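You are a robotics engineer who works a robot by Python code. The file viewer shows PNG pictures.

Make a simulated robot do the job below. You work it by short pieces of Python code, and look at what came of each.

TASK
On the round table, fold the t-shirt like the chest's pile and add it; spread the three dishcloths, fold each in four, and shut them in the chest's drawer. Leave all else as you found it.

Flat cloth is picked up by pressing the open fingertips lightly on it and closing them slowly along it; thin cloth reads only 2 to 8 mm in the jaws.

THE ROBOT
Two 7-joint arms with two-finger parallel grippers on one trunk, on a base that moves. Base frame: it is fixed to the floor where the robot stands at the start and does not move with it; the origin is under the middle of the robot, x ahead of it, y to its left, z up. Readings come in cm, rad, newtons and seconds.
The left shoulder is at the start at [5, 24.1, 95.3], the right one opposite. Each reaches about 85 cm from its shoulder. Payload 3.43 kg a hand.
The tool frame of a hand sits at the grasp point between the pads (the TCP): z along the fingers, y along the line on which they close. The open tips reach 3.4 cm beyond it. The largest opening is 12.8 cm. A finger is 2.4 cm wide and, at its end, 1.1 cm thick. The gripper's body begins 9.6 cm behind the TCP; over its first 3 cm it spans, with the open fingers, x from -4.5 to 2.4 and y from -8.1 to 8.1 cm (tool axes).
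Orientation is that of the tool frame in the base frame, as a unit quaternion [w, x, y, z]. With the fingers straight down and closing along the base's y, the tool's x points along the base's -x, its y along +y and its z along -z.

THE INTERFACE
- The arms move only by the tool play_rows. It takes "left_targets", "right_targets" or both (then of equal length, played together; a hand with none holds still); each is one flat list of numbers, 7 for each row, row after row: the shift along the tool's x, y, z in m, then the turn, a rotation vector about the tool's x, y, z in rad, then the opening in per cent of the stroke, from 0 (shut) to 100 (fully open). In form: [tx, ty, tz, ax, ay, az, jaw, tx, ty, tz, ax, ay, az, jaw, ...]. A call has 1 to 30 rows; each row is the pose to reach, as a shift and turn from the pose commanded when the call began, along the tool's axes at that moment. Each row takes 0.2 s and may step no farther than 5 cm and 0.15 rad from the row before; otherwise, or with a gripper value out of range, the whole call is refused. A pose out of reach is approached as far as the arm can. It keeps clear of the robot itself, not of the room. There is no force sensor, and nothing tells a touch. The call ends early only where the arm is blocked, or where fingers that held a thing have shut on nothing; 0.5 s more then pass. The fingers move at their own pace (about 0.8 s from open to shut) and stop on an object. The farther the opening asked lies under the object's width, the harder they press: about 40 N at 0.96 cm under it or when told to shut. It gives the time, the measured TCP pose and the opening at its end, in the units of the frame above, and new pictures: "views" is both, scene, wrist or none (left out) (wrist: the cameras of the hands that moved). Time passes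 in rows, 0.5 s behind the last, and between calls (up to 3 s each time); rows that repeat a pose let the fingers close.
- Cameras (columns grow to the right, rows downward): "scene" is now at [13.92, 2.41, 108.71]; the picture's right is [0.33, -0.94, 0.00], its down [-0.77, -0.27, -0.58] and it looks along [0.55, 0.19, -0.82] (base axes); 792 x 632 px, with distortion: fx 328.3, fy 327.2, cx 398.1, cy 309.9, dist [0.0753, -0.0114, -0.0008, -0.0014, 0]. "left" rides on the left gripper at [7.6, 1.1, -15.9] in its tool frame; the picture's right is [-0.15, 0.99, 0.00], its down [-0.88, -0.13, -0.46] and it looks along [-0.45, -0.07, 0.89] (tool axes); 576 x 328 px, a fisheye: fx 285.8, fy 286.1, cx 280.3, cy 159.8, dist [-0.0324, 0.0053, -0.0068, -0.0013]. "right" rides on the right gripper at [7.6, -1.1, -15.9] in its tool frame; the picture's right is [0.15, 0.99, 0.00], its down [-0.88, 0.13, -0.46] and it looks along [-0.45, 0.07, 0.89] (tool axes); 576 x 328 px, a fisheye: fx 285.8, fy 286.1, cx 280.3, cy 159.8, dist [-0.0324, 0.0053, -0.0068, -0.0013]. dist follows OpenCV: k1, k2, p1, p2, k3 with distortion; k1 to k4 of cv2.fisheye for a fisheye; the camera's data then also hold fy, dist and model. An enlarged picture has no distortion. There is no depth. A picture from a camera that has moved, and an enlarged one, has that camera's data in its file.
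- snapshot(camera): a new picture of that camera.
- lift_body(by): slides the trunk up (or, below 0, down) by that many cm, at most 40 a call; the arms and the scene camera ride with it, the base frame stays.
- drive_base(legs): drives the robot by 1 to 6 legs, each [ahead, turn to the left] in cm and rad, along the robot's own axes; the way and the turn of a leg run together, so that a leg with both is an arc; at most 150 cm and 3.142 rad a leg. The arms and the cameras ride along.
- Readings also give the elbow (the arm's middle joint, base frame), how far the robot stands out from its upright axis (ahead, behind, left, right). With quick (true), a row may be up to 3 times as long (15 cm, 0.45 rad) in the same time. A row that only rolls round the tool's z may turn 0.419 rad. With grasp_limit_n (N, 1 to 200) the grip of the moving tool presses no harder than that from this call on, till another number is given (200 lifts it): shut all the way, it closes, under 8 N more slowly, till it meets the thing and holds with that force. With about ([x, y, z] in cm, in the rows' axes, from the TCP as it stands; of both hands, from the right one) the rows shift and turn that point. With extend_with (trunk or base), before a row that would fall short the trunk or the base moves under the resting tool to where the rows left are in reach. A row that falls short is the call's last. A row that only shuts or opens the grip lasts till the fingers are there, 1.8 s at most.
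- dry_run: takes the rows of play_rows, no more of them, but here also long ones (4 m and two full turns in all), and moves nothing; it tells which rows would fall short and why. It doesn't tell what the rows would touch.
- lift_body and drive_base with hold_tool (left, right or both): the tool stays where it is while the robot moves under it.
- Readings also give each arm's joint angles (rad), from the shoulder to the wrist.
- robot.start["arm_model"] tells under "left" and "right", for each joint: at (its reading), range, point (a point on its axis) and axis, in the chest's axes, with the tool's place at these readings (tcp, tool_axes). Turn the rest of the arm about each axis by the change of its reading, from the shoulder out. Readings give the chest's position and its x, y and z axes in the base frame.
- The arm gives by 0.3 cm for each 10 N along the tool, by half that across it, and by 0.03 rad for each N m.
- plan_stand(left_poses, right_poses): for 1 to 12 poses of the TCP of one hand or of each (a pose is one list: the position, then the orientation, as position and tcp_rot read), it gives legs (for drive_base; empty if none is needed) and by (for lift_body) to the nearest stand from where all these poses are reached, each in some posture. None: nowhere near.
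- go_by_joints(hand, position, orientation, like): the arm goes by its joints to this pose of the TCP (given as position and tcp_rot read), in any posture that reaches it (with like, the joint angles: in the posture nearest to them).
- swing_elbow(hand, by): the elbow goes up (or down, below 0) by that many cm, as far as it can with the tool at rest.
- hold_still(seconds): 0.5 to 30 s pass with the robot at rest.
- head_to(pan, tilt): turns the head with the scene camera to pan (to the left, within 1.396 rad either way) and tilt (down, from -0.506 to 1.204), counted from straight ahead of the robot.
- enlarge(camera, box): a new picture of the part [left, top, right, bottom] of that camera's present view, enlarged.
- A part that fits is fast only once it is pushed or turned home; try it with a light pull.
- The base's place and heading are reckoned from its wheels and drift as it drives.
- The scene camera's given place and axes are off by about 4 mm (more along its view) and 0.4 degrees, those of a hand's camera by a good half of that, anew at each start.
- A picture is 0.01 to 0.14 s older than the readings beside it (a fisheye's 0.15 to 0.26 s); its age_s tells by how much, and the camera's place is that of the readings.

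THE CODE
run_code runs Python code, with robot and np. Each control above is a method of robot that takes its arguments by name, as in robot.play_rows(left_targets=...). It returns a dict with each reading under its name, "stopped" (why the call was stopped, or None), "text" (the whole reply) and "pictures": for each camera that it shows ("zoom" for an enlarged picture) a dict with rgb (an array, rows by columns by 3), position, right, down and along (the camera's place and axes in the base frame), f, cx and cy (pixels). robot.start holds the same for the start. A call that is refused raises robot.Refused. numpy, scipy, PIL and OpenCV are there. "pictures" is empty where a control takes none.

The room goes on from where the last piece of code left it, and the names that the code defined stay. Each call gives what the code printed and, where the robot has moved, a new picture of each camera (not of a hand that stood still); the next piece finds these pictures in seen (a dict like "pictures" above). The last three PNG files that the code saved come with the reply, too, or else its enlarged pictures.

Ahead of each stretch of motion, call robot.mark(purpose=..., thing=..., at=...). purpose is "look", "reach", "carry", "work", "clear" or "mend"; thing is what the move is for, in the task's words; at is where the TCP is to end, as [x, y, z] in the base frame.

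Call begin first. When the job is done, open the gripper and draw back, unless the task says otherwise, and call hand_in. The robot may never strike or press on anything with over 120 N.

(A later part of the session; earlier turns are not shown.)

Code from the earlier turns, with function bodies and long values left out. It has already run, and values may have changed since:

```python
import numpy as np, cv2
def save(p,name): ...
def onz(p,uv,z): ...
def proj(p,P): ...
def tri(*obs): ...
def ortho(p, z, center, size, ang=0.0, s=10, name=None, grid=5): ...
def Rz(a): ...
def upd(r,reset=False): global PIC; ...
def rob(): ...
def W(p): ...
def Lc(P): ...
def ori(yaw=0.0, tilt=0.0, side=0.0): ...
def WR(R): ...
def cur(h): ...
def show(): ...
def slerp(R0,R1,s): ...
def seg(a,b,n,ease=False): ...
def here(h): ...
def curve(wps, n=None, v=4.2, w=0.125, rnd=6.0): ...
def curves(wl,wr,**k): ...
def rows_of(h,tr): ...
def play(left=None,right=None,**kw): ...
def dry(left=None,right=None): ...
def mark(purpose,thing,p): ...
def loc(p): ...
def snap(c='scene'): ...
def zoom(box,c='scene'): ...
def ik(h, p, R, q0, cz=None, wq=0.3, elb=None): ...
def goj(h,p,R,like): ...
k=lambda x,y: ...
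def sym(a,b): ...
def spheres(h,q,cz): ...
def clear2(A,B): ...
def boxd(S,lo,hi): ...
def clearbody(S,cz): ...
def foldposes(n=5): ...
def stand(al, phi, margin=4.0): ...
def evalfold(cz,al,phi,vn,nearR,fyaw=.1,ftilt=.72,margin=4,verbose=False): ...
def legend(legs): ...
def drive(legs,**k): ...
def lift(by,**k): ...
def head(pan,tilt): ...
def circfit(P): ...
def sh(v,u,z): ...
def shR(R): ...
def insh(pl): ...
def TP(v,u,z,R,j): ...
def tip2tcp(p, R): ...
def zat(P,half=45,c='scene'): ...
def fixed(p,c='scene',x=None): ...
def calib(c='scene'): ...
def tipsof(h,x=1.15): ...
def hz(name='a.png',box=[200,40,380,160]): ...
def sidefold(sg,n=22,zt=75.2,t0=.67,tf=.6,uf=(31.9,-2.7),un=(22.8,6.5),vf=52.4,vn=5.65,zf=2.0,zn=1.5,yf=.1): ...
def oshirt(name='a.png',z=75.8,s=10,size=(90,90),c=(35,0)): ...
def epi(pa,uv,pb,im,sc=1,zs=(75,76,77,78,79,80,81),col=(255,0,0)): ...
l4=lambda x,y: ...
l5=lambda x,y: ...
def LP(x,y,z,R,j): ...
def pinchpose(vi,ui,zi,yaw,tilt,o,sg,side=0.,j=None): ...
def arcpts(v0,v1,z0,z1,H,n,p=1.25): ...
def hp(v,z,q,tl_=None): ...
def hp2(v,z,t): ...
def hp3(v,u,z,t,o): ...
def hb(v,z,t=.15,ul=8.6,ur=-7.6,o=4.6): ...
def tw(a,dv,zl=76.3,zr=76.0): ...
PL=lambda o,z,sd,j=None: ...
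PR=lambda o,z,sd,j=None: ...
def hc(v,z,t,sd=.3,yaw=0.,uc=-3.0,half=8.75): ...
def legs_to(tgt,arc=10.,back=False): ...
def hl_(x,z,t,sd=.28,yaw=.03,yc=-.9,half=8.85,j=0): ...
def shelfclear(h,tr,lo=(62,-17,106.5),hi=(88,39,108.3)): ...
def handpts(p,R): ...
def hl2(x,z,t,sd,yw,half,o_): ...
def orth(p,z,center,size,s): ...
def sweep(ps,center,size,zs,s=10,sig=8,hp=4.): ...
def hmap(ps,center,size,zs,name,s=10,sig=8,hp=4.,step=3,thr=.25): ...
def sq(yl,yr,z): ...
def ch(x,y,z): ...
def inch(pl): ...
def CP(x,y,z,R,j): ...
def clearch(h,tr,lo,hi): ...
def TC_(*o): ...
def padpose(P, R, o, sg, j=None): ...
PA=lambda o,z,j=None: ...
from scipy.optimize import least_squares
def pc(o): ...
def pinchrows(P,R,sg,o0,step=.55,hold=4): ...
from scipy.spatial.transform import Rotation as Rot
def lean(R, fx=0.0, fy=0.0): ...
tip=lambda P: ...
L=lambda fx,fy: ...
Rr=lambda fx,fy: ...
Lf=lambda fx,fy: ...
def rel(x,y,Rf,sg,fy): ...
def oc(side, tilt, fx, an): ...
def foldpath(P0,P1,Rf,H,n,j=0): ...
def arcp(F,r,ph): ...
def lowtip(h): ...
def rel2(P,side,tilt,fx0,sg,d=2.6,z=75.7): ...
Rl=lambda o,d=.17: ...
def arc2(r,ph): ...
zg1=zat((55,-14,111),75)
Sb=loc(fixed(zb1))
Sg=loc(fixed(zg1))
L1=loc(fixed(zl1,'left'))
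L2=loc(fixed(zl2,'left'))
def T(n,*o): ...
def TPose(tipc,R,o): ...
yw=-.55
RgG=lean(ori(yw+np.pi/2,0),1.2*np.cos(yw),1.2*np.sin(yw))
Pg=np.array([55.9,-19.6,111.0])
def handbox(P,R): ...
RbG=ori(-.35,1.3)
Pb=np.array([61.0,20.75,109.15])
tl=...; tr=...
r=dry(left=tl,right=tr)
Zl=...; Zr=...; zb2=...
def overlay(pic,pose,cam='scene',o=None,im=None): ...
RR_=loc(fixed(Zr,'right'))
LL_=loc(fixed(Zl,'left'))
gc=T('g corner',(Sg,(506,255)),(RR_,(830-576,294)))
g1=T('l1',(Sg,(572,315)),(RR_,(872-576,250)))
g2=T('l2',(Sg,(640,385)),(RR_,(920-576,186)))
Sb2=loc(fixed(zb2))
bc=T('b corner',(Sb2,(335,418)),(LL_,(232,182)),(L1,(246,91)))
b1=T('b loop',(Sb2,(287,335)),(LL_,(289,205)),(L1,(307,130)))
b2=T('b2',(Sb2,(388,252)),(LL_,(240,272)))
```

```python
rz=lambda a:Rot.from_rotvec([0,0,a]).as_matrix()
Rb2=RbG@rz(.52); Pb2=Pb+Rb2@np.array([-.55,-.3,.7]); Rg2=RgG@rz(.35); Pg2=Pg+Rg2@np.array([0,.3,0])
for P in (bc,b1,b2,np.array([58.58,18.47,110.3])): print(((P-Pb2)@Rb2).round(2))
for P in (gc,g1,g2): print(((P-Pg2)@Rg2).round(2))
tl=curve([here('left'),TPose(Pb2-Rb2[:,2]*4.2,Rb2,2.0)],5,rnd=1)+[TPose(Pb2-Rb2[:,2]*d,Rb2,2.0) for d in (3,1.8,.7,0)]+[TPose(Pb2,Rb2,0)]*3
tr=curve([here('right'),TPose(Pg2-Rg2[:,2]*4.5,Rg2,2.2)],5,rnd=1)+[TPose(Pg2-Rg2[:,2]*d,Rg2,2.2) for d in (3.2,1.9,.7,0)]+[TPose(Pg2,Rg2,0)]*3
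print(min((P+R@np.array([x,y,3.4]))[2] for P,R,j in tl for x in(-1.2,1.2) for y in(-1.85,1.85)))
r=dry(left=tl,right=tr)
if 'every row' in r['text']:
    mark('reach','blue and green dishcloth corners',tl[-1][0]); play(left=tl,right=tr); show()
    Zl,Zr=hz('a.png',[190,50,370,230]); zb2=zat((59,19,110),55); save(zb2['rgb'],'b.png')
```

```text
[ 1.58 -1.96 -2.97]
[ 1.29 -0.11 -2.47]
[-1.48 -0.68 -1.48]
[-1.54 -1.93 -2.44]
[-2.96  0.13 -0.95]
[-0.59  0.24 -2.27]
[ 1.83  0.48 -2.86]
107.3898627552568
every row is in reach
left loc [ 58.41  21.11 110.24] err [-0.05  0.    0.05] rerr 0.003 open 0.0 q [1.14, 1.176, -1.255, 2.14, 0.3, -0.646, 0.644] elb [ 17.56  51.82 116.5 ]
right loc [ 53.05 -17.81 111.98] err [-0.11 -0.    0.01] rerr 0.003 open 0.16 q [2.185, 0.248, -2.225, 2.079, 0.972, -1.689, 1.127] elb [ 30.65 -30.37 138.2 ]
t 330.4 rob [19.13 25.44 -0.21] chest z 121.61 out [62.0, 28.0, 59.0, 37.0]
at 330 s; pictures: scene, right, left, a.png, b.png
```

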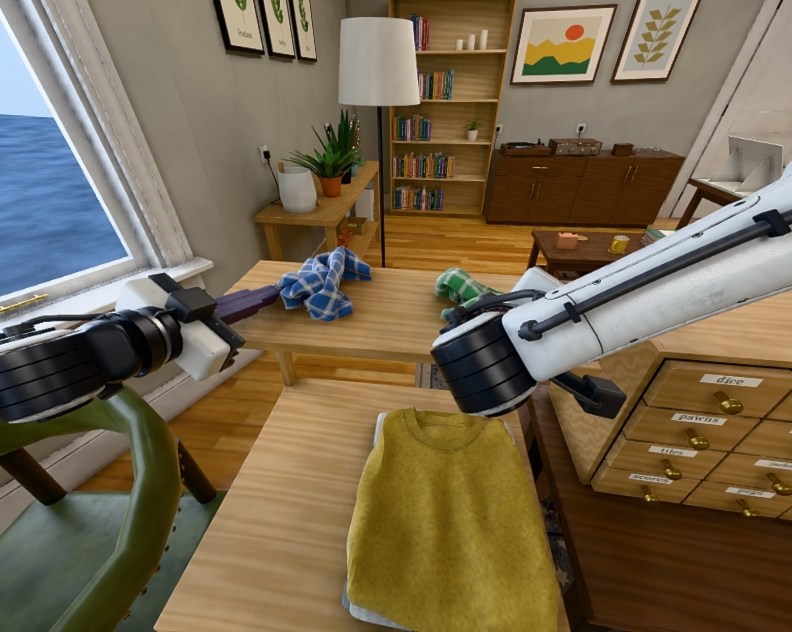

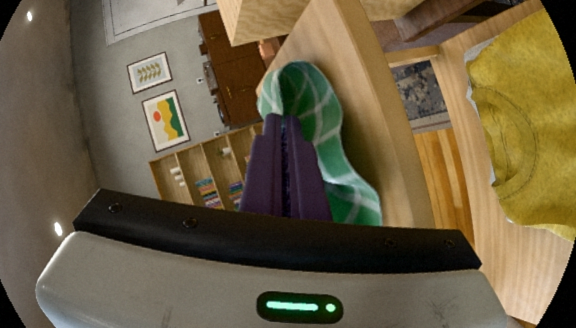

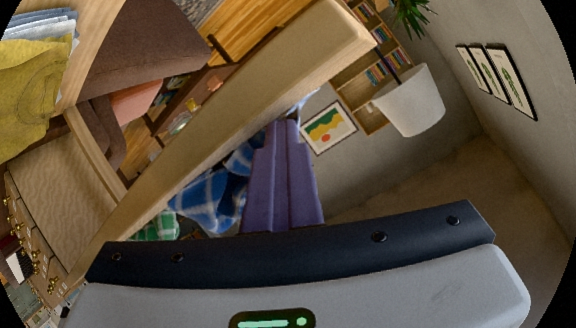

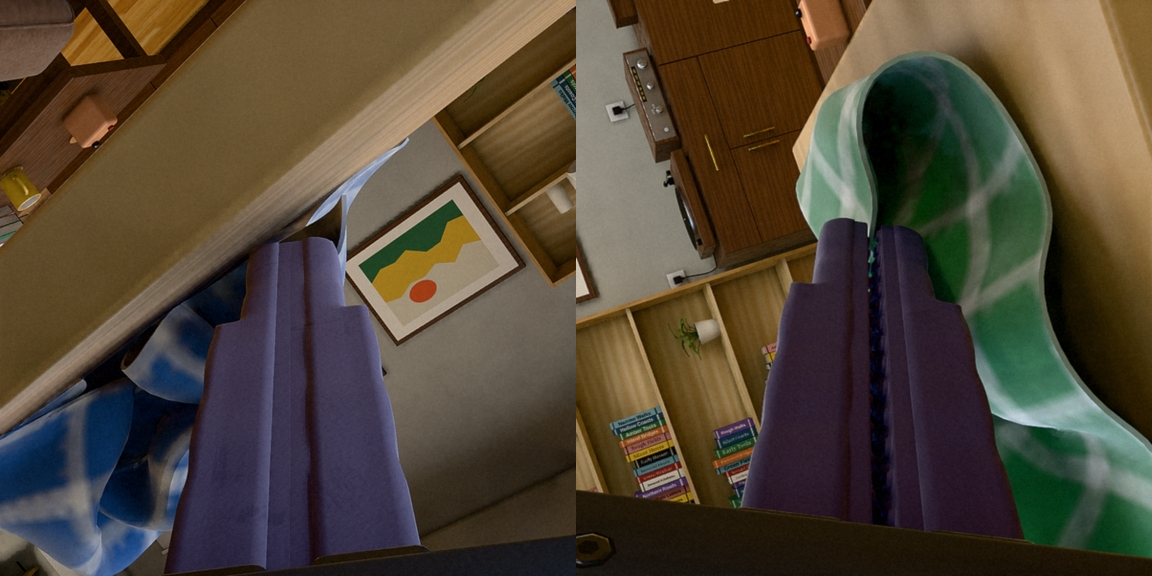

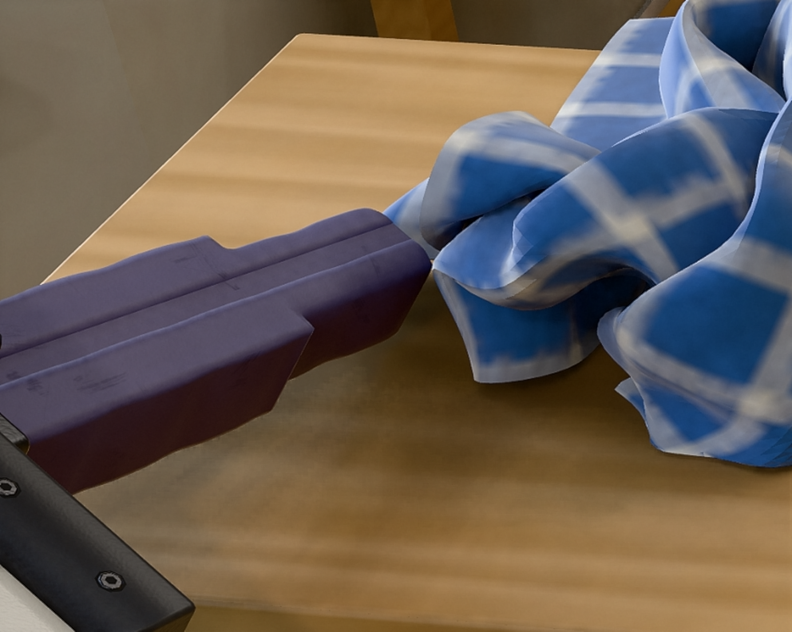

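```python
Rgc=lean(ori(1.1,0),.85,-.15)
wr=[here('right'),TPose((54,-20,121),lean(ori(1.0,0),1.0,-.45),0),TPose((50,-22,131),Rgc,0),TPose((44,-23,131),Rgc,0)]
tr=curve(wr,v=3,w=.1,rnd=3)
tl=curve([(here('left')[0],Rb2,pc(1.5)),TPose(Pb2-Rb2[:,2]*3+[0,0,.6],Rb2,2.5),TPose(Pb2-Rb2[:,2]*6+[0,2,5],ori(-.45,1.0),3)],v=2.5,w=.1,rnd=2)
r=dry(left=tl,right=tr); print(len(tl),len(tr))
if 'every row' in r['text']:
    mark('carry','green dishcloth',tr[-1][0]); play(left=tl,right=tr); show()
    zl3=zoom([200,70,360,230],'left'); save(zl3['rgb'],'a.png'); zb3=zat((60,16,110),65); save(zb3['rgb'],'b.png')
```

```text
every row is in reach
8 11
left loc [ 53.5   25.2  117.76] err [-0.02 -0.01  0.04] rerr 0.005 open 2.9 q [1.461, 1.309, -1.129, 2.114, 1.34, -0.944, 0.436] elb [ 14.77  53.36 121.4 ]
right loc [ 41.42 -22.53 133.28] err [-0.04  0.02  0.07] rerr 0.007 open 0.16 q [2.665, 0.881, -1.719, 2.128, 1.67, -1.649, 0.068] elb [ 15.1  -47.02 140.4 ]
t 333.1 rob [19.13 25.44 -0.21] chest z 121.63 out [58.0, 28.0, 60.0, 53.0]
at 333 s; pictures: scene, right, left, a.png, b.png
```

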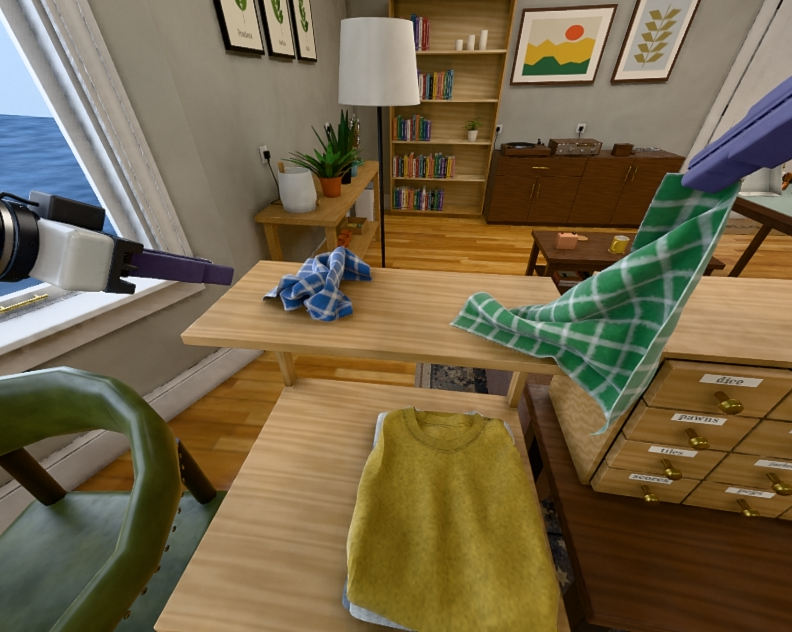

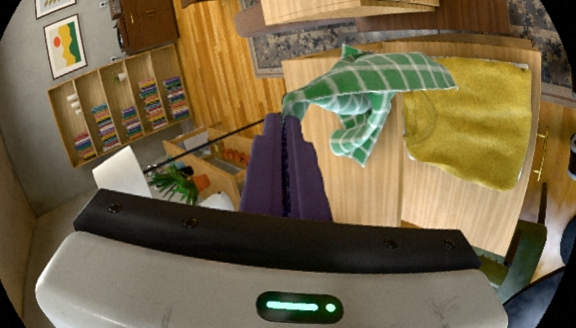

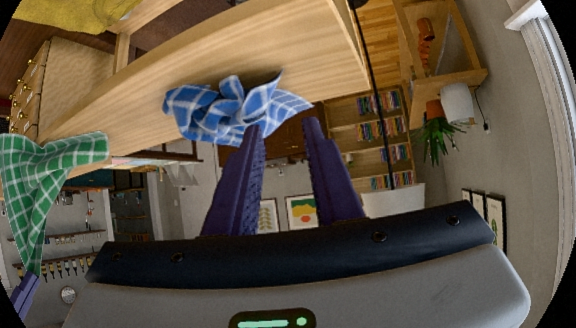

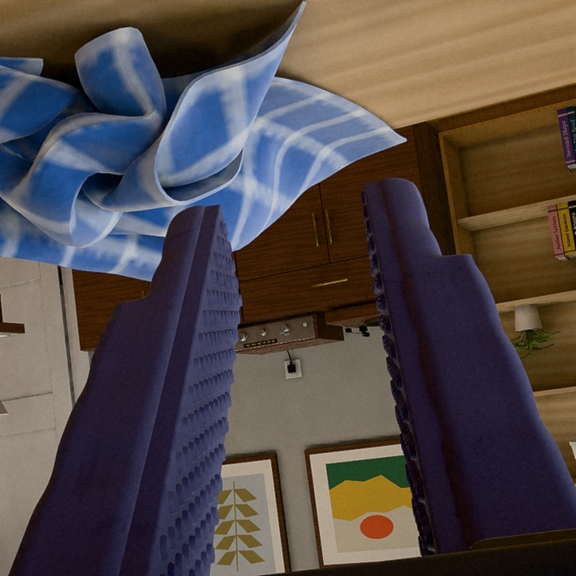

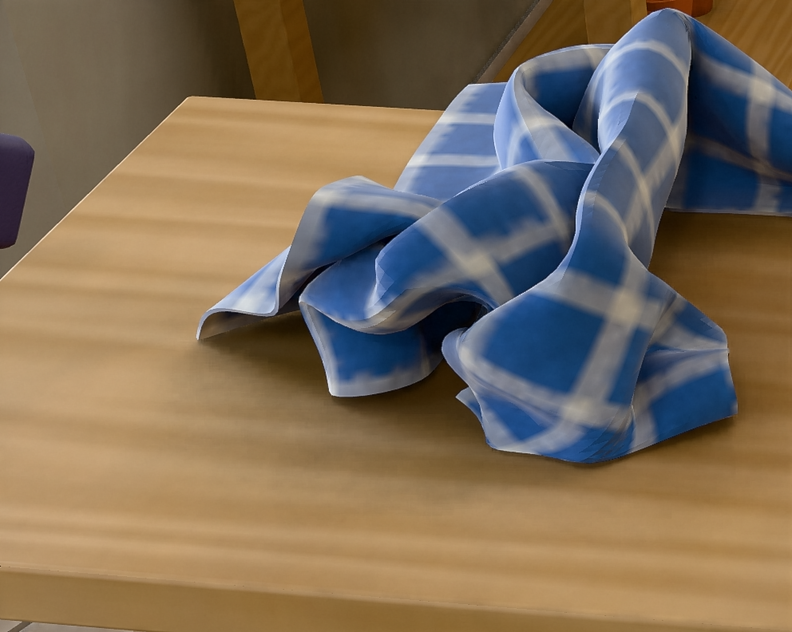

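```python
S3=loc(fixed(zb3)); L3=loc(fixed(zl3,'left'))
T('tip',(S3,(198,342)),(L3,(304,2)))
T('tip bend',(S3,(205,314)),(L3,(297,25)))
T('e1 knee',(S3,(277,313)),(L3,(195,76)))
T('e1 top',(S3,(313,200)),(L3,(157,170)))
T('c2',(S3,(331,396)),(L3,(137,30)))
T('c2 bend',(S3,(302,297)),(L3,(163,110)))
print(onz(L3,(280,76),107.5),onz(L3,(407,140),107.5),onz(L3,(280,76),108.5))
for uv in [(245,283),(290,248)]: print([onz(S3,uv,z_) for z_ in (107.5,108.5,109.5)])
o=ortho(S3,108.,(62,19),(16,16),0,40,None,1); o2=ortho(L3,108.,(62,19),(16,16),0,40,None,1); save(np.hstack([o,o2]) if isinstance(o,np.ndarray) else np.hstack([o[0],o2[0]]),'a.png')
```

```text
tip [ 61.61  22.12 107.87] [0.05, 0.05]
tip bend [ 61.73  21.8  108.54] [0.09, 0.09]
e1 knee [ 60.19  19.17 109.61] [0.05, 0.05]
e1 top [ 60.29  17.63 112.37] [0.52, 0.52]
c2 [ 59.33  17.87 107.88] [0.18, 0.18]
c2 bend [ 59.76  18.24 110.41] [0.02, 0.02]
[ 66.89  18.21 107.5 ] [ 78.14  18.14 107.5 ] [ 64.56  19.47 108.5 ]
[array([ 65.18,  22.07, 107.5 ]), array([ 63.56,  21.33, 108.5 ]), array([ 61.93,  20.6 , 109.5 ])]
[array([ 67.16,  21.39, 107.5 ]), array([ 65.47,  20.67, 108.5 ]), array([ 63.78,  19.96, 109.5 ])]
at 333 s; pictures: a.png
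```

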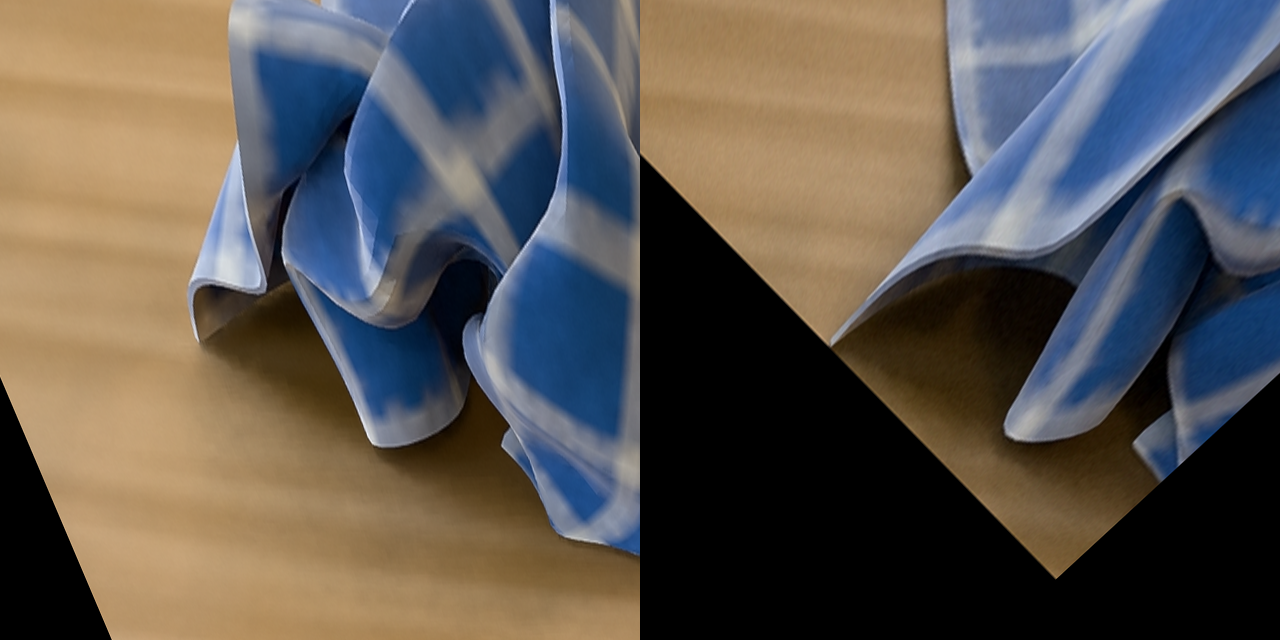

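```python
Rb3=lean(ori(-np.pi/2-.48,0),.13,-.08); Pb3=np.array([62.75,19.9,107.95])
t=curve([here('left'),padpose(Pb3+[-1,1.5,7],Rb3,3.8,1),padpose(Pb3+[0,.3,3.2],Rb3,3.8,1)],v=3,w=.13,rnd=3)
r=dry(left=t); print(len(t)); dry(left=[padpose(Pb3,Rb3,.3,1)])
if 'every row' in r['text']:
    mark('mend','blue dishcloth corner',t[-1][0]); play(left=t); show()
    zl3=zoom([200,40,370,210],'left'); zb3=zat((61,19,110),55); save(overlay(zl3,padpose(Pb3,Rb3,3.8,1),'left'),'a.png'); save(overlay(zb3,padpose(Pb3,Rb3,3.8,1)),'b.png')
```

```text
every row is in reach
16
every row is in reach
left loc [ 60.54  21.28 114.3 ] err [-0.07  0.02  0.07] rerr 0.004 open 3.8 q [1.761, 0.483, -1.356, 1.035, 1.564, -1.768, -1.485] elb [ 32.69  36.65 127.5 ]
right loc [ 41.38 -22.54 133.25] err [-0.08  0.02  0.04] rerr 0.007 open 0.16 q [2.665, 0.881, -1.719, 2.131, 1.669, -1.649, 0.07] elb [ 15.1  -47.02 140.4 ]
t 339.6 rob [19.13 25.45 -0.21] chest z 121.67 out [66.0, 28.0, 44.0, 53.0]
at 340 s; pictures: scene, left, a.png, b.png
```

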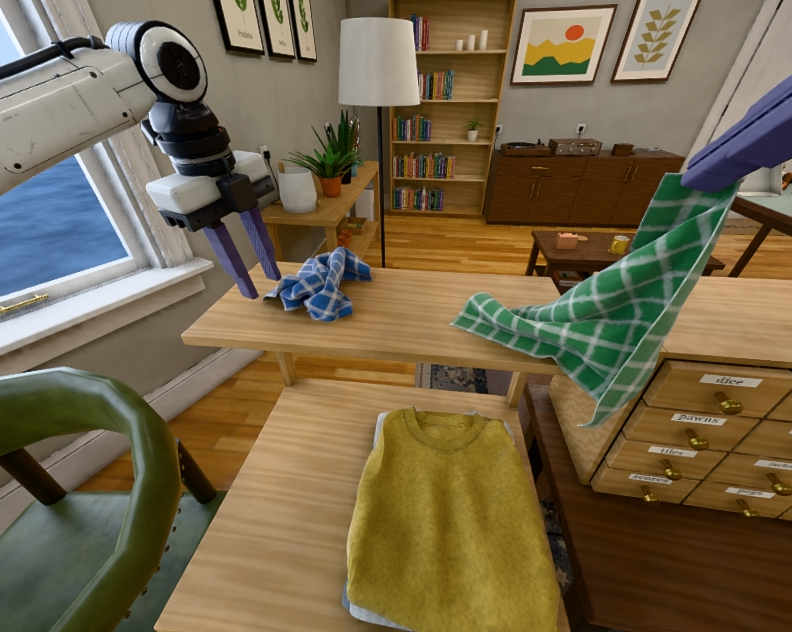

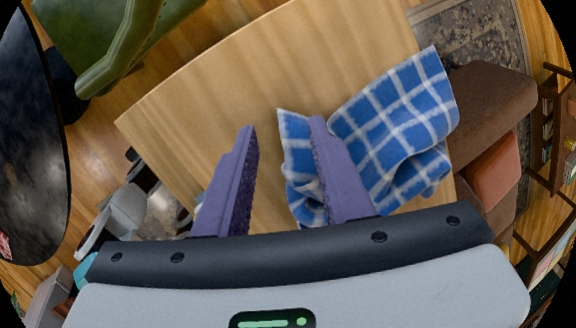

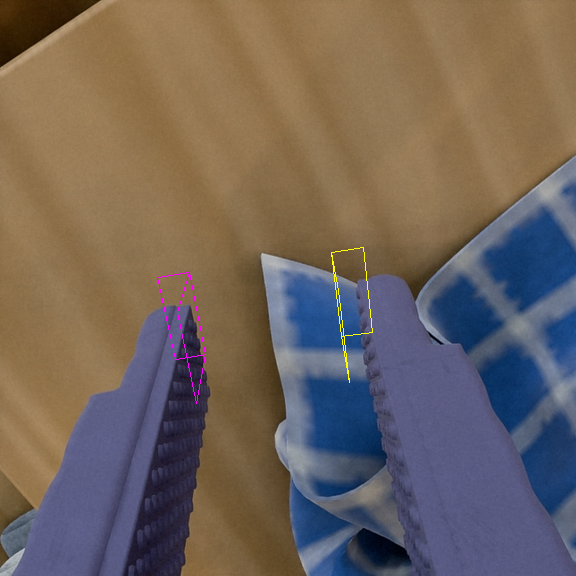

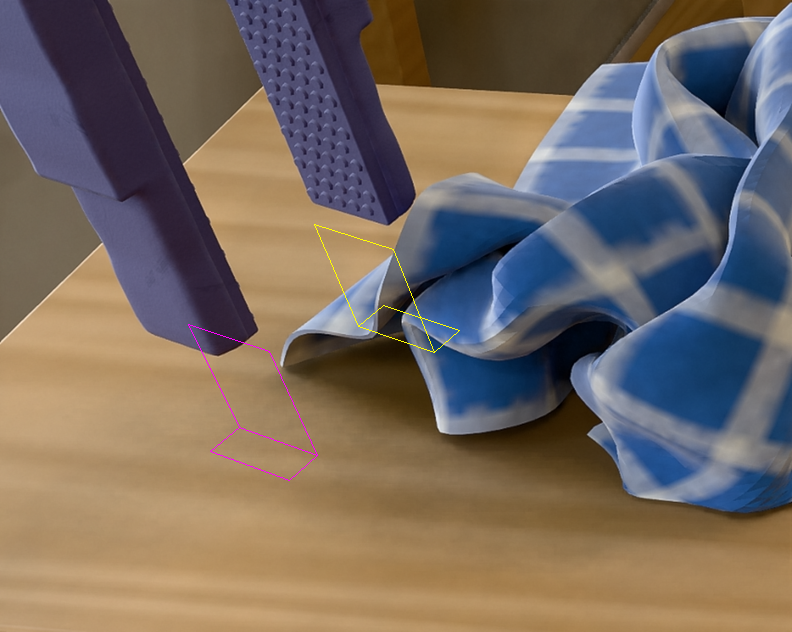

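```python
Rb3=lean(ori(-np.pi/2-.48,0),.085,-.06); Pb3=np.array([62.5,19.3,107.75])
t=[padpose(Pb3+[.1,.35,dz],Rb3,3.6,1) for dz in (2.2,)]+[padpose(Pb3+[0,0,dz],Rb3,3.6,1) for dz in (.9,.2,0)]+pinchrows(Pb3,Rb3,1,3.6)
r=dry(left=t)
if 'every row' in r['text']:
    mark('reach','blue dishcloth corner',t[-1][0]); play(left=t); show()
    zl3=zoom([200,40,370,210],'left'); save(zl3['rgb'],'a.png'); zb3=zat((61,19,110),55); save(zb3['rgb'],'b.png')
```

```text
every row is in reach
left loc [ 61.96  19.44 111.32] err [-0.12 -0.01  0.18] rerr 0.003 open 0.16 q [1.719, 0.384, -1.372, 0.906, 1.532, -1.749, -1.524] elb [ 34.05  33.68 126.4 ]
right loc [ 41.34 -22.55 133.25] err [-0.12  0.    0.04] rerr 0.007 open 0.16 q [2.665, 0.881, -1.721, 2.131, 1.669, -1.649, 0.07] elb [ 15.1  -47.02 140.4 ]
t 342.7 rob [19.13 25.44 -0.21] chest z 121.66 out [68.0, 28.0, 40.0, 53.0]
at 343 s; pictures: scene, left, a.png, b.png
```

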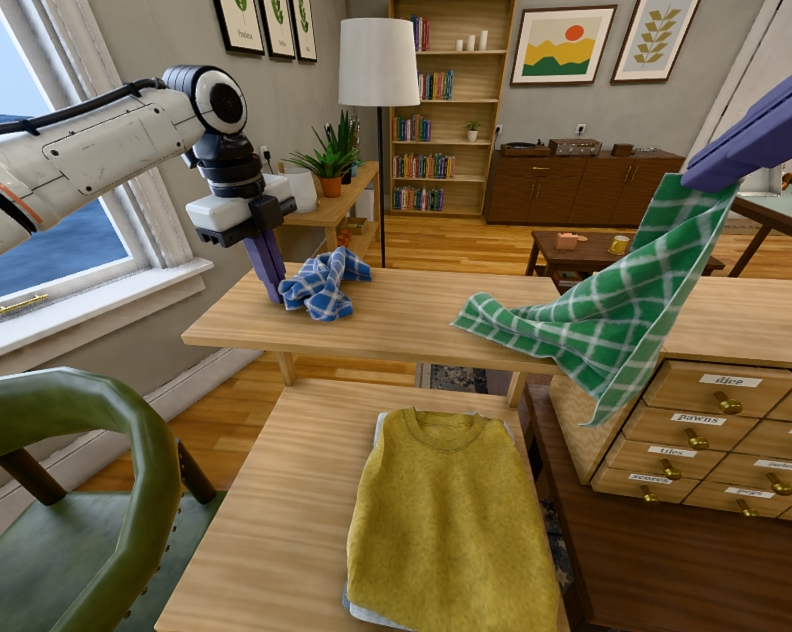

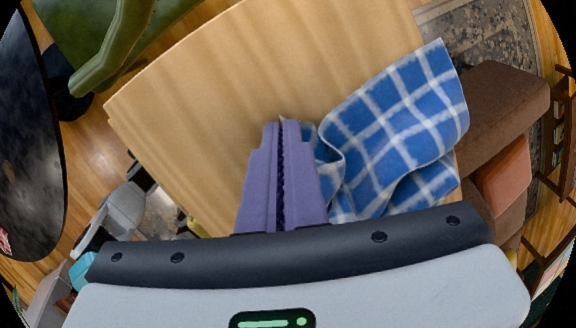

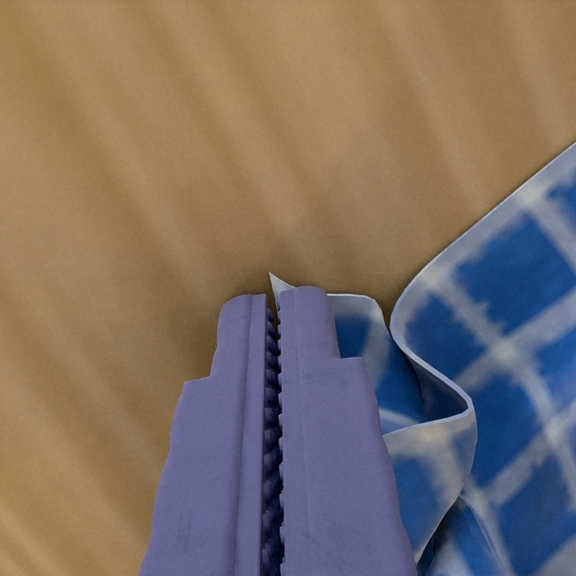

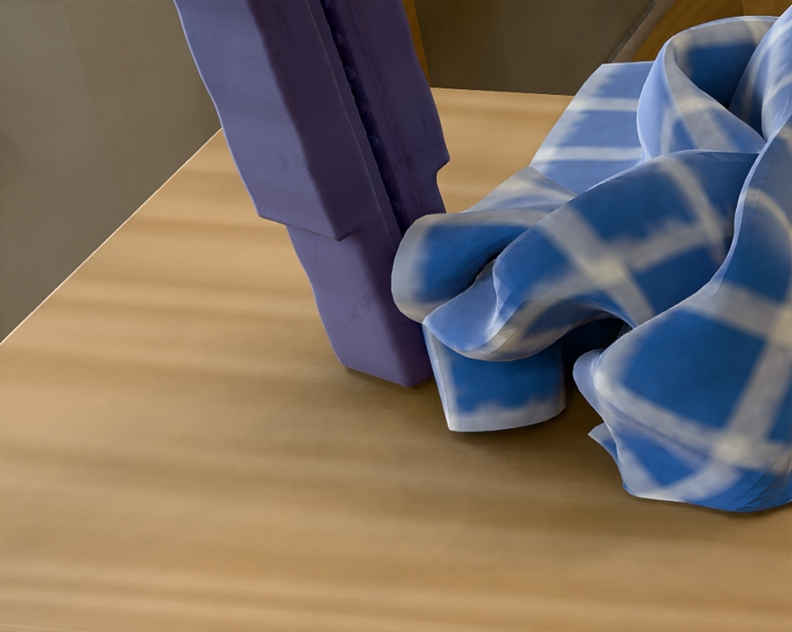

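```python
Rbc=lean(ori(-np.pi/2,0),.8,0)
wl=[here('left'),TPose((59,20,117),lean(ori(-1.9,0),.3,-.05),0),TPose((52,21,130),Rbc,0),TPose((45,21,130),Rbc,0)]
tl=curve(wl,v=3.2,w=.11,rnd=3)
r=dry(left=tl); print(len(tl))
if 'every row' in r['text']:
    mark('carry','blue dishcloth',tl[-1][0]); play(left=tl); show()
    mark('carry','blue and green dishcloths',tl[-1][0]-[14,0,0]); r=drive([[-14,0]]); print(r['stopped']); show()
```

```text
every row is in reach
12
left loc [ 42.52  21.04 132.37] err [-0.05  0.04  0.  ] rerr 0.003 open 0.14 q [2.168, 0.892, -1.185, 2.082, 1.571, -1.829, -0.407] elb [ 21.79  46.89 134.  ]
right loc [ 41.41 -22.54 133.23] err [-0.05  0.01  0.02] rerr 0.007 open 0.16 q [2.665, 0.881, -1.719, 2.129, 1.67, -1.649, 0.068] elb [ 15.1  -47.02 140.3 ]
t 345.7 rob [19.13 25.44 -0.21] chest z 121.59 out [46.0, 28.0, 54.0, 53.0]
None
left loc [ 42.75  21.06 132.34] err [0. 0. 0.] rerr 0.000 open 0.14 q [2.166, 0.892, -1.187, 2.082, 1.569, -1.829, -0.407] elb [ 22.06  46.9  134.  ]
right loc [ 41.54 -22.49 133.21] err [0. 0. 0.] rerr 0.000 open 0.16 q [2.663, 0.883, -1.717, 2.126, 1.674, -1.649, 0.068] elb [ 15.19 -46.97 140.3 ]
t 347.5 rob [ 5.29 28.3  -0.21] chest z 121.59 out [46.0, 28.0, 54.0, 53.0]
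at 348 s; pictures: scene, right, left
```

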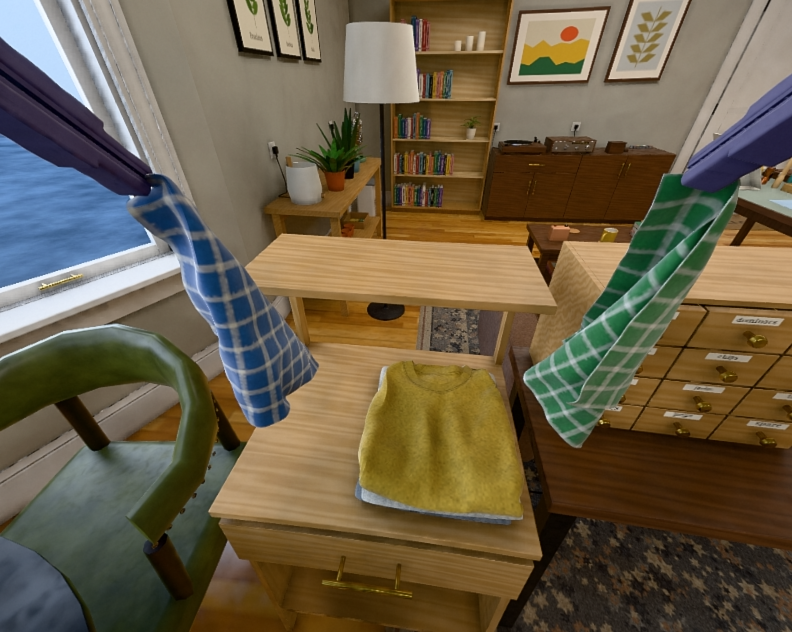

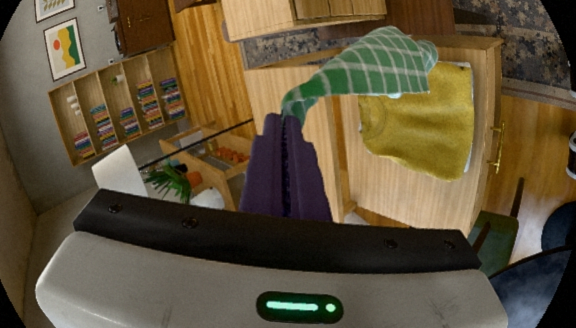

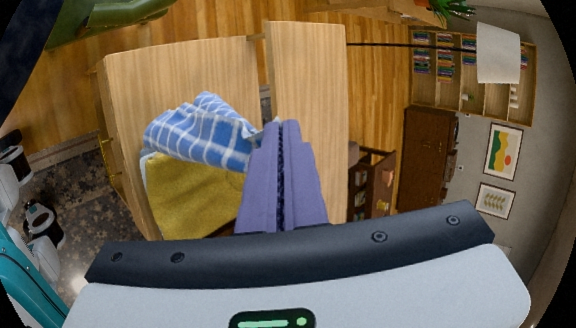

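```python
robot.mark(purpose='carry',thing='blue and green dishcloths',at=[-10.5,83,132.3])
r=drive([[0,1.675],[10,0]]); print(r['stopped']); p=head(0,.85); show()
```

```text
None
left loc [ 42.54  21.29 132.36] err [-0.01  0.01  0.02] rerr 0.000 open 0.14 q [2.166, 0.89, -1.185, 2.08, 1.569, -1.829, -0.41] elb [ 21.84  47.2  134.  ]
right loc [ 41.32 -22.21 133.24] err [-0.02 -0.    0.01] rerr 0.000 open 0.16 q [2.662, 0.881, -1.716, 2.124, 1.674, -1.653, 0.072] elb [ 15.06 -46.66 140.3 ]
t 354.3 rob [ 6.64 37.99  1.46] chest z 121.59 out [46.0, 28.0, 54.0, 53.0]
at 354 s; pictures: scene, right, left
```

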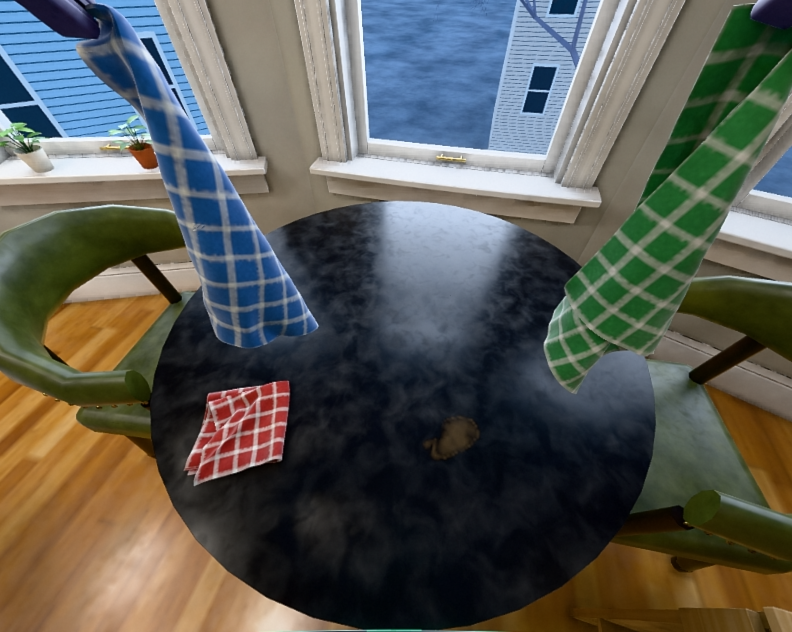

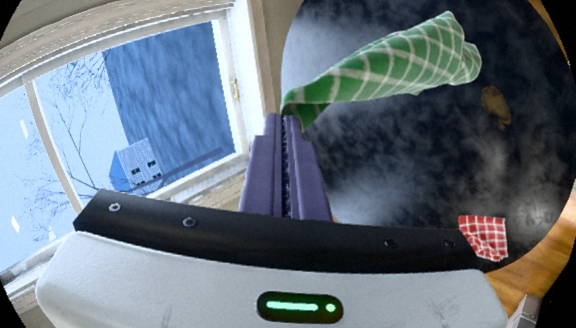

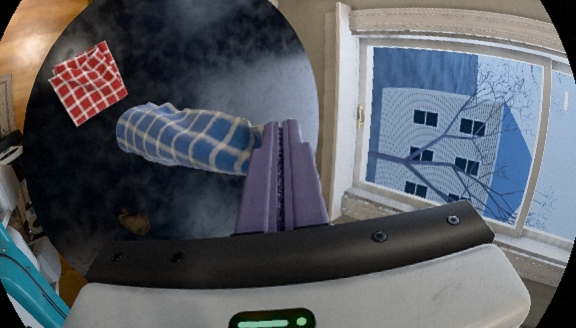

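```python
p=loc(fixed(snap())); E=np.array([onz(p,uv,75.0).ravel() for uv in [(151,400),(170,490),(250,585),(420,628),(560,585),(630,505),(655,400),(560,250),(480,213),(400,201),(320,213),(170,330)]])
s=least_squares(lambda v:np.hypot(E[:,0]-v[0],E[:,1]-v[1])-v[2],[66,0,52]); print(s.x,s.fun.round(1)); TAB=s.x
Rge=lean(ori(2.05,0),.33,.2)
wr=[here('right'),TPose((69,-27,116),lean(ori(1.5,0),.8,-.05),0),TPose((65,-27,108),lean(ori(1.6,0),.7,0),0),LP(40,-28,78.5,lean(ori(2.0,0),.4,.18),0),LP(36,-28,75.9,Rge,0)]
tr=curve(wr,v=3.6,w=.11,rnd=3)
Rbh=lean(ori(-np.pi/2,0),.35,.1)
tl=curve([here('left'),TPose((47,14,121),Rbh,0)],len(tr),rnd=3)
r=dry(left=tl,right=tr); print(len(tr))
if 'every row' in r['text']:
    mark('carry','green dishcloth',tr[-1][0]); play(left=tl,right=tr); show()
    z=zat((50,-27,75),110); save(z['rgb'],'a.png'); zb=zat((47,13,100),140); save(zb['rgb'],'b.png')
```

```text
[65.14 -0.61 51.65] [ 0.1 -0.3  0.  -0.1  0.  -0.2  0.3  0.1 -0.3  0.2 -0.3  0.3]
every row is in reach
24
left loc [ 45.84  13.66 124.23] err [ 0.01 -0.01  0.05] rerr 0.002 open 0.14 q [2.189, 0.534, -1.534, 1.714, 1.785, -1.796, -0.396] elb [ 27.48  38.28 137.7 ]
right loc [ 34.78 -28.44  79.14] err [-0.04  0.06  0.06] rerr 0.006 open 0.16 q [1.321, 1.326, -2.122, 2.187, 0.688, -0.67, -0.782] elb [ 13.64 -53.67 118.3 ]
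t 362.7 rob [ 6.64 37.99  1.46] chest z 121.59 out [49.0, 28.0, 44.0, 60.0]
at 363 s; pictures: scene, right, left, a.png, b.png
```

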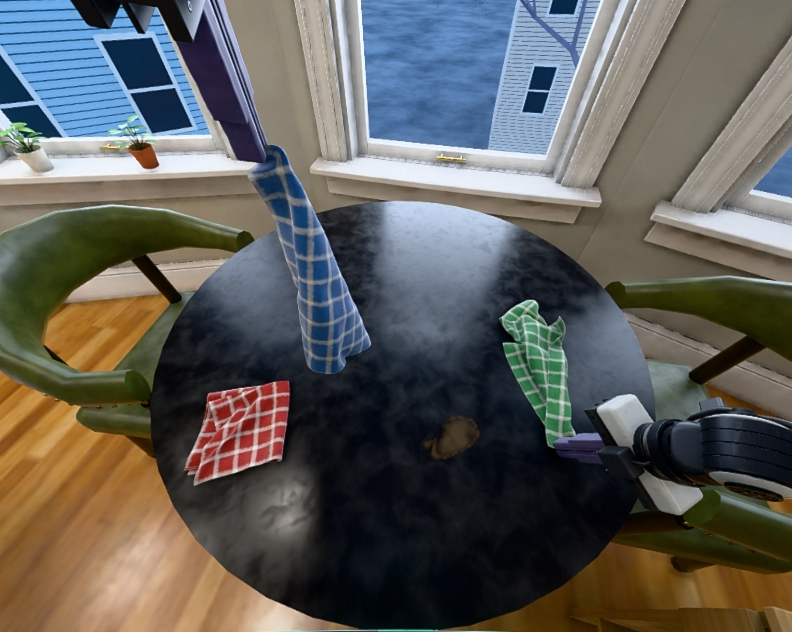

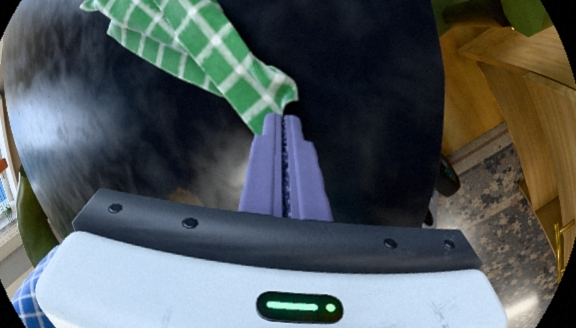

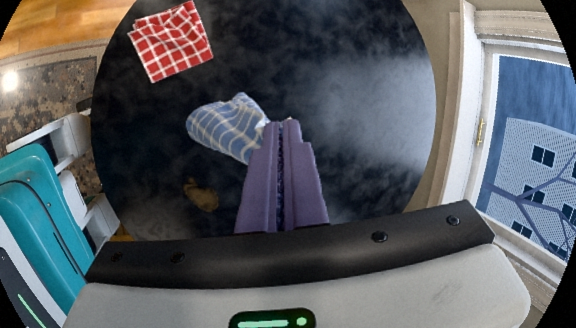

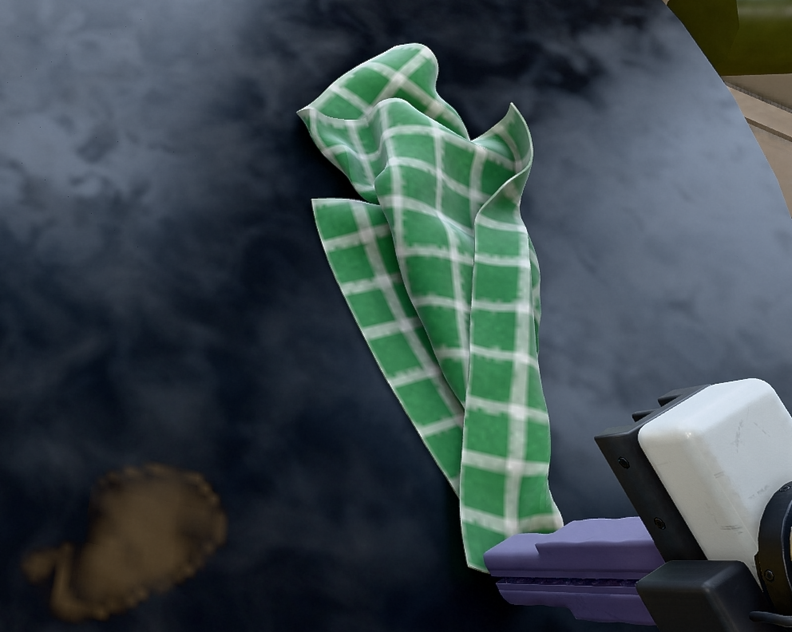

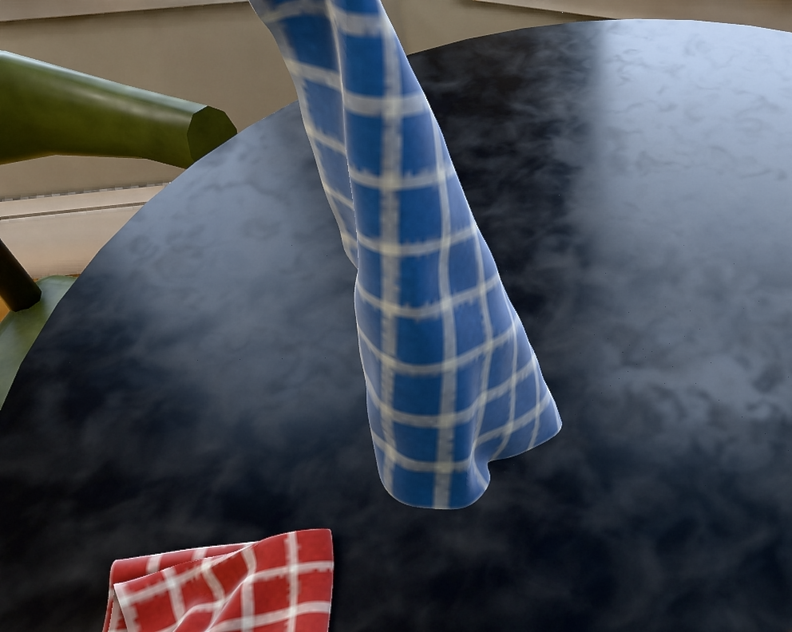

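```python
P0=lowtip('right'); R0=cur('right')[1]
tr=[padpose(P0,R0,1.3,-1),padpose(P0,R0,1.8,-1)]
Rpre=ori(1.25,1.25)
tr+=curve([tr[-1],(tr[-1][0]+[-2.5,-1.5,2],R0,pc(2)),(tr[-1][0]+[-2,0,9],lean(ori(1.8,.3),.25,0),pc(3)),TPose((43,-9,95),Rpre,3)],v=3.5,w=.12,rnd=3)
Rbh=lean(ori(-np.pi/2-1.75,0),.25,-.1)
tl=curve([here('left'),TPose((46,9,122),Rbh,0)],len(tr),rnd=3)
r=dry(left=tl,right=tr); print(len(tr))
if 'every row' in r['text']:
    mark('reach','blue dishcloth second corner',tr[-1][0]); play(left=tl,right=tr); show()
    zb=zat((46,9,100),130); save(zb['rgb'],'a.png'); zr=zoom([170,0,420,240],'right'); save(zr['rgb'],'b.png')
```

```text
every row is in reach
16
left loc [ 45.2    9.35 125.3 ] err [0.03 0.01 0.02] rerr 0.004 open 0.14 q [2.044, 0.487, -1.323, 1.607, 1.834, -1.817, -2.115] elb [ 29.93  37.04 134.9 ]
right loc [ 41.97 -12.03  96.1 ] err [-0.01  0.03  0.03] rerr 0.006 open 2.94 q [0.998, 1.241, -1.539, 2.009, 2.812, -0.386, -1.778] elb [ 15.04 -52.7  115.2 ]
t 366.4 rob [ 6.64 37.99  1.46] chest z 121.6 out [50.0, 28.0, 44.0, 59.0]
at 367 s; pictures: scene, right, left, a.png, b.png
```

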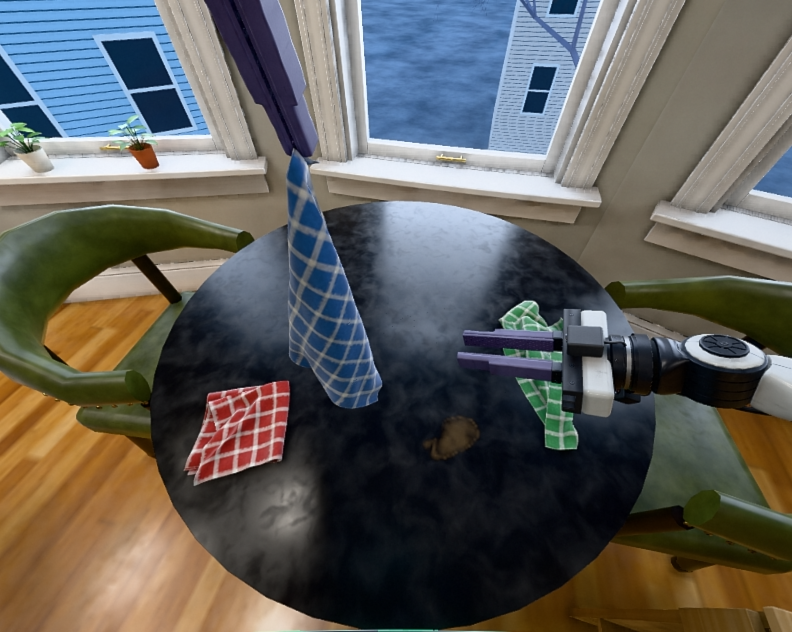

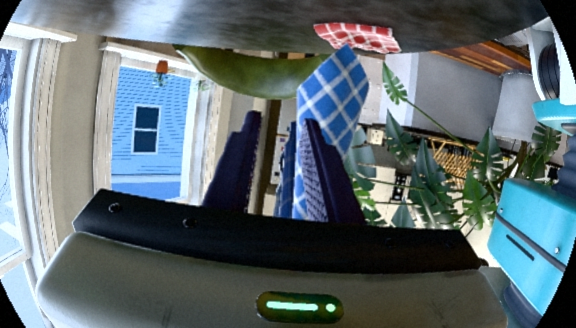

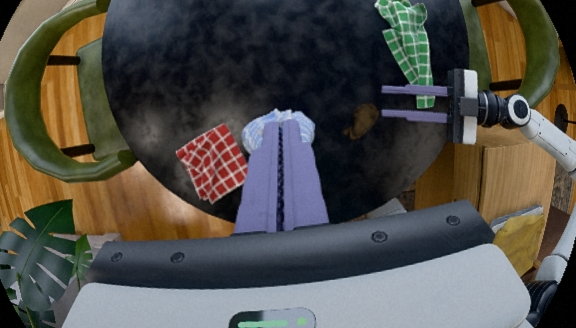

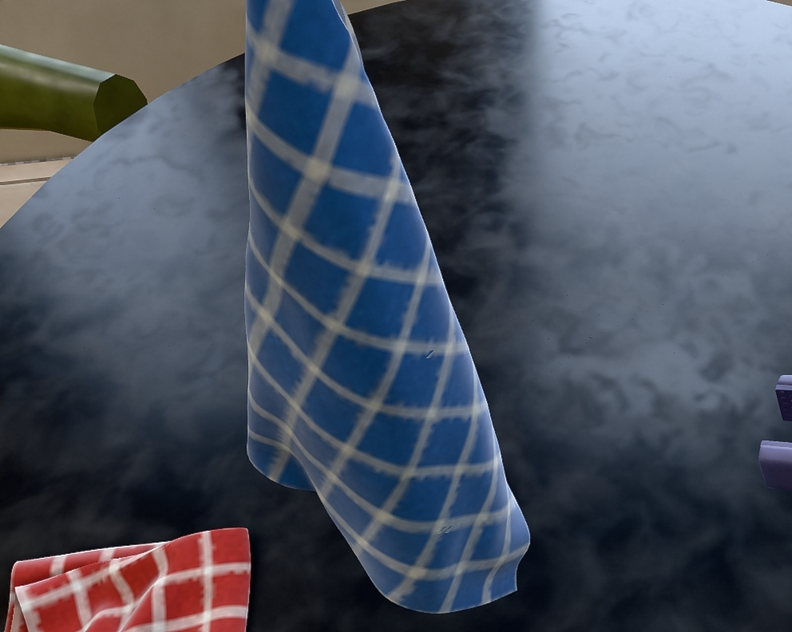

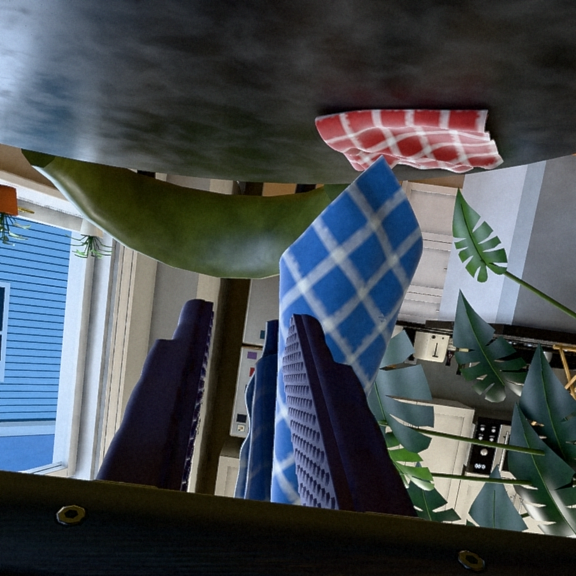

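```python
Ly=lambda yw,fx,fy:lean(ori(yw,0),fx,fy)
wl=[here('left'),TPose((68,4,116),Ly(-3.3,.75,-.15),0),TPose((64,4,107),Ly(-3.3,.65,-.2),0),TPose((37,3,79),Ly(-3.2,.25,-.35),0),TPose((32,3,76.6),Ly(-3.1,.2,-.35),0)]
tl=curve(wl,v=3.6,w=.11,rnd=3)
tr=curve([here('right'),TPose((47,-16,90),ori(1.1,.45),3.5)],len(tl),rnd=3)
r=dry(left=tl,right=tr); print(len(tl))
if 'every row' in r['text']:
    mark('work','blue dishcloth',tl[-1][0]); play(left=tl,right=tr); show()
    z=zat((50,3,75),110); save(z['rgb'],'a.png')
```

```text
every row is in reach
22
left loc [31.36  4.11 79.73] err [ 0.02 -0.05  0.  ] rerr 0.005 open 0.14 q [1.077, 0.641, -1.838, 2.168, 0.653, -1.044, -1.356] elb [ 27.55  41.2  108.8 ]
right loc [ 46.29 -17.3   93.08] err [-0.04  0.02  0.02] rerr 0.002 open 3.54 q [1.843, 0.941, -2.154, 1.955, 1.676, -0.735, -0.187] elb [ 24.17 -48.04 125.8 ]
t 371.4 rob [ 6.64 37.99  1.46] chest z 121.61 out [51.0, 28.0, 48.0, 55.0]
at 371 s; pictures: scene, right, left, a.png
```

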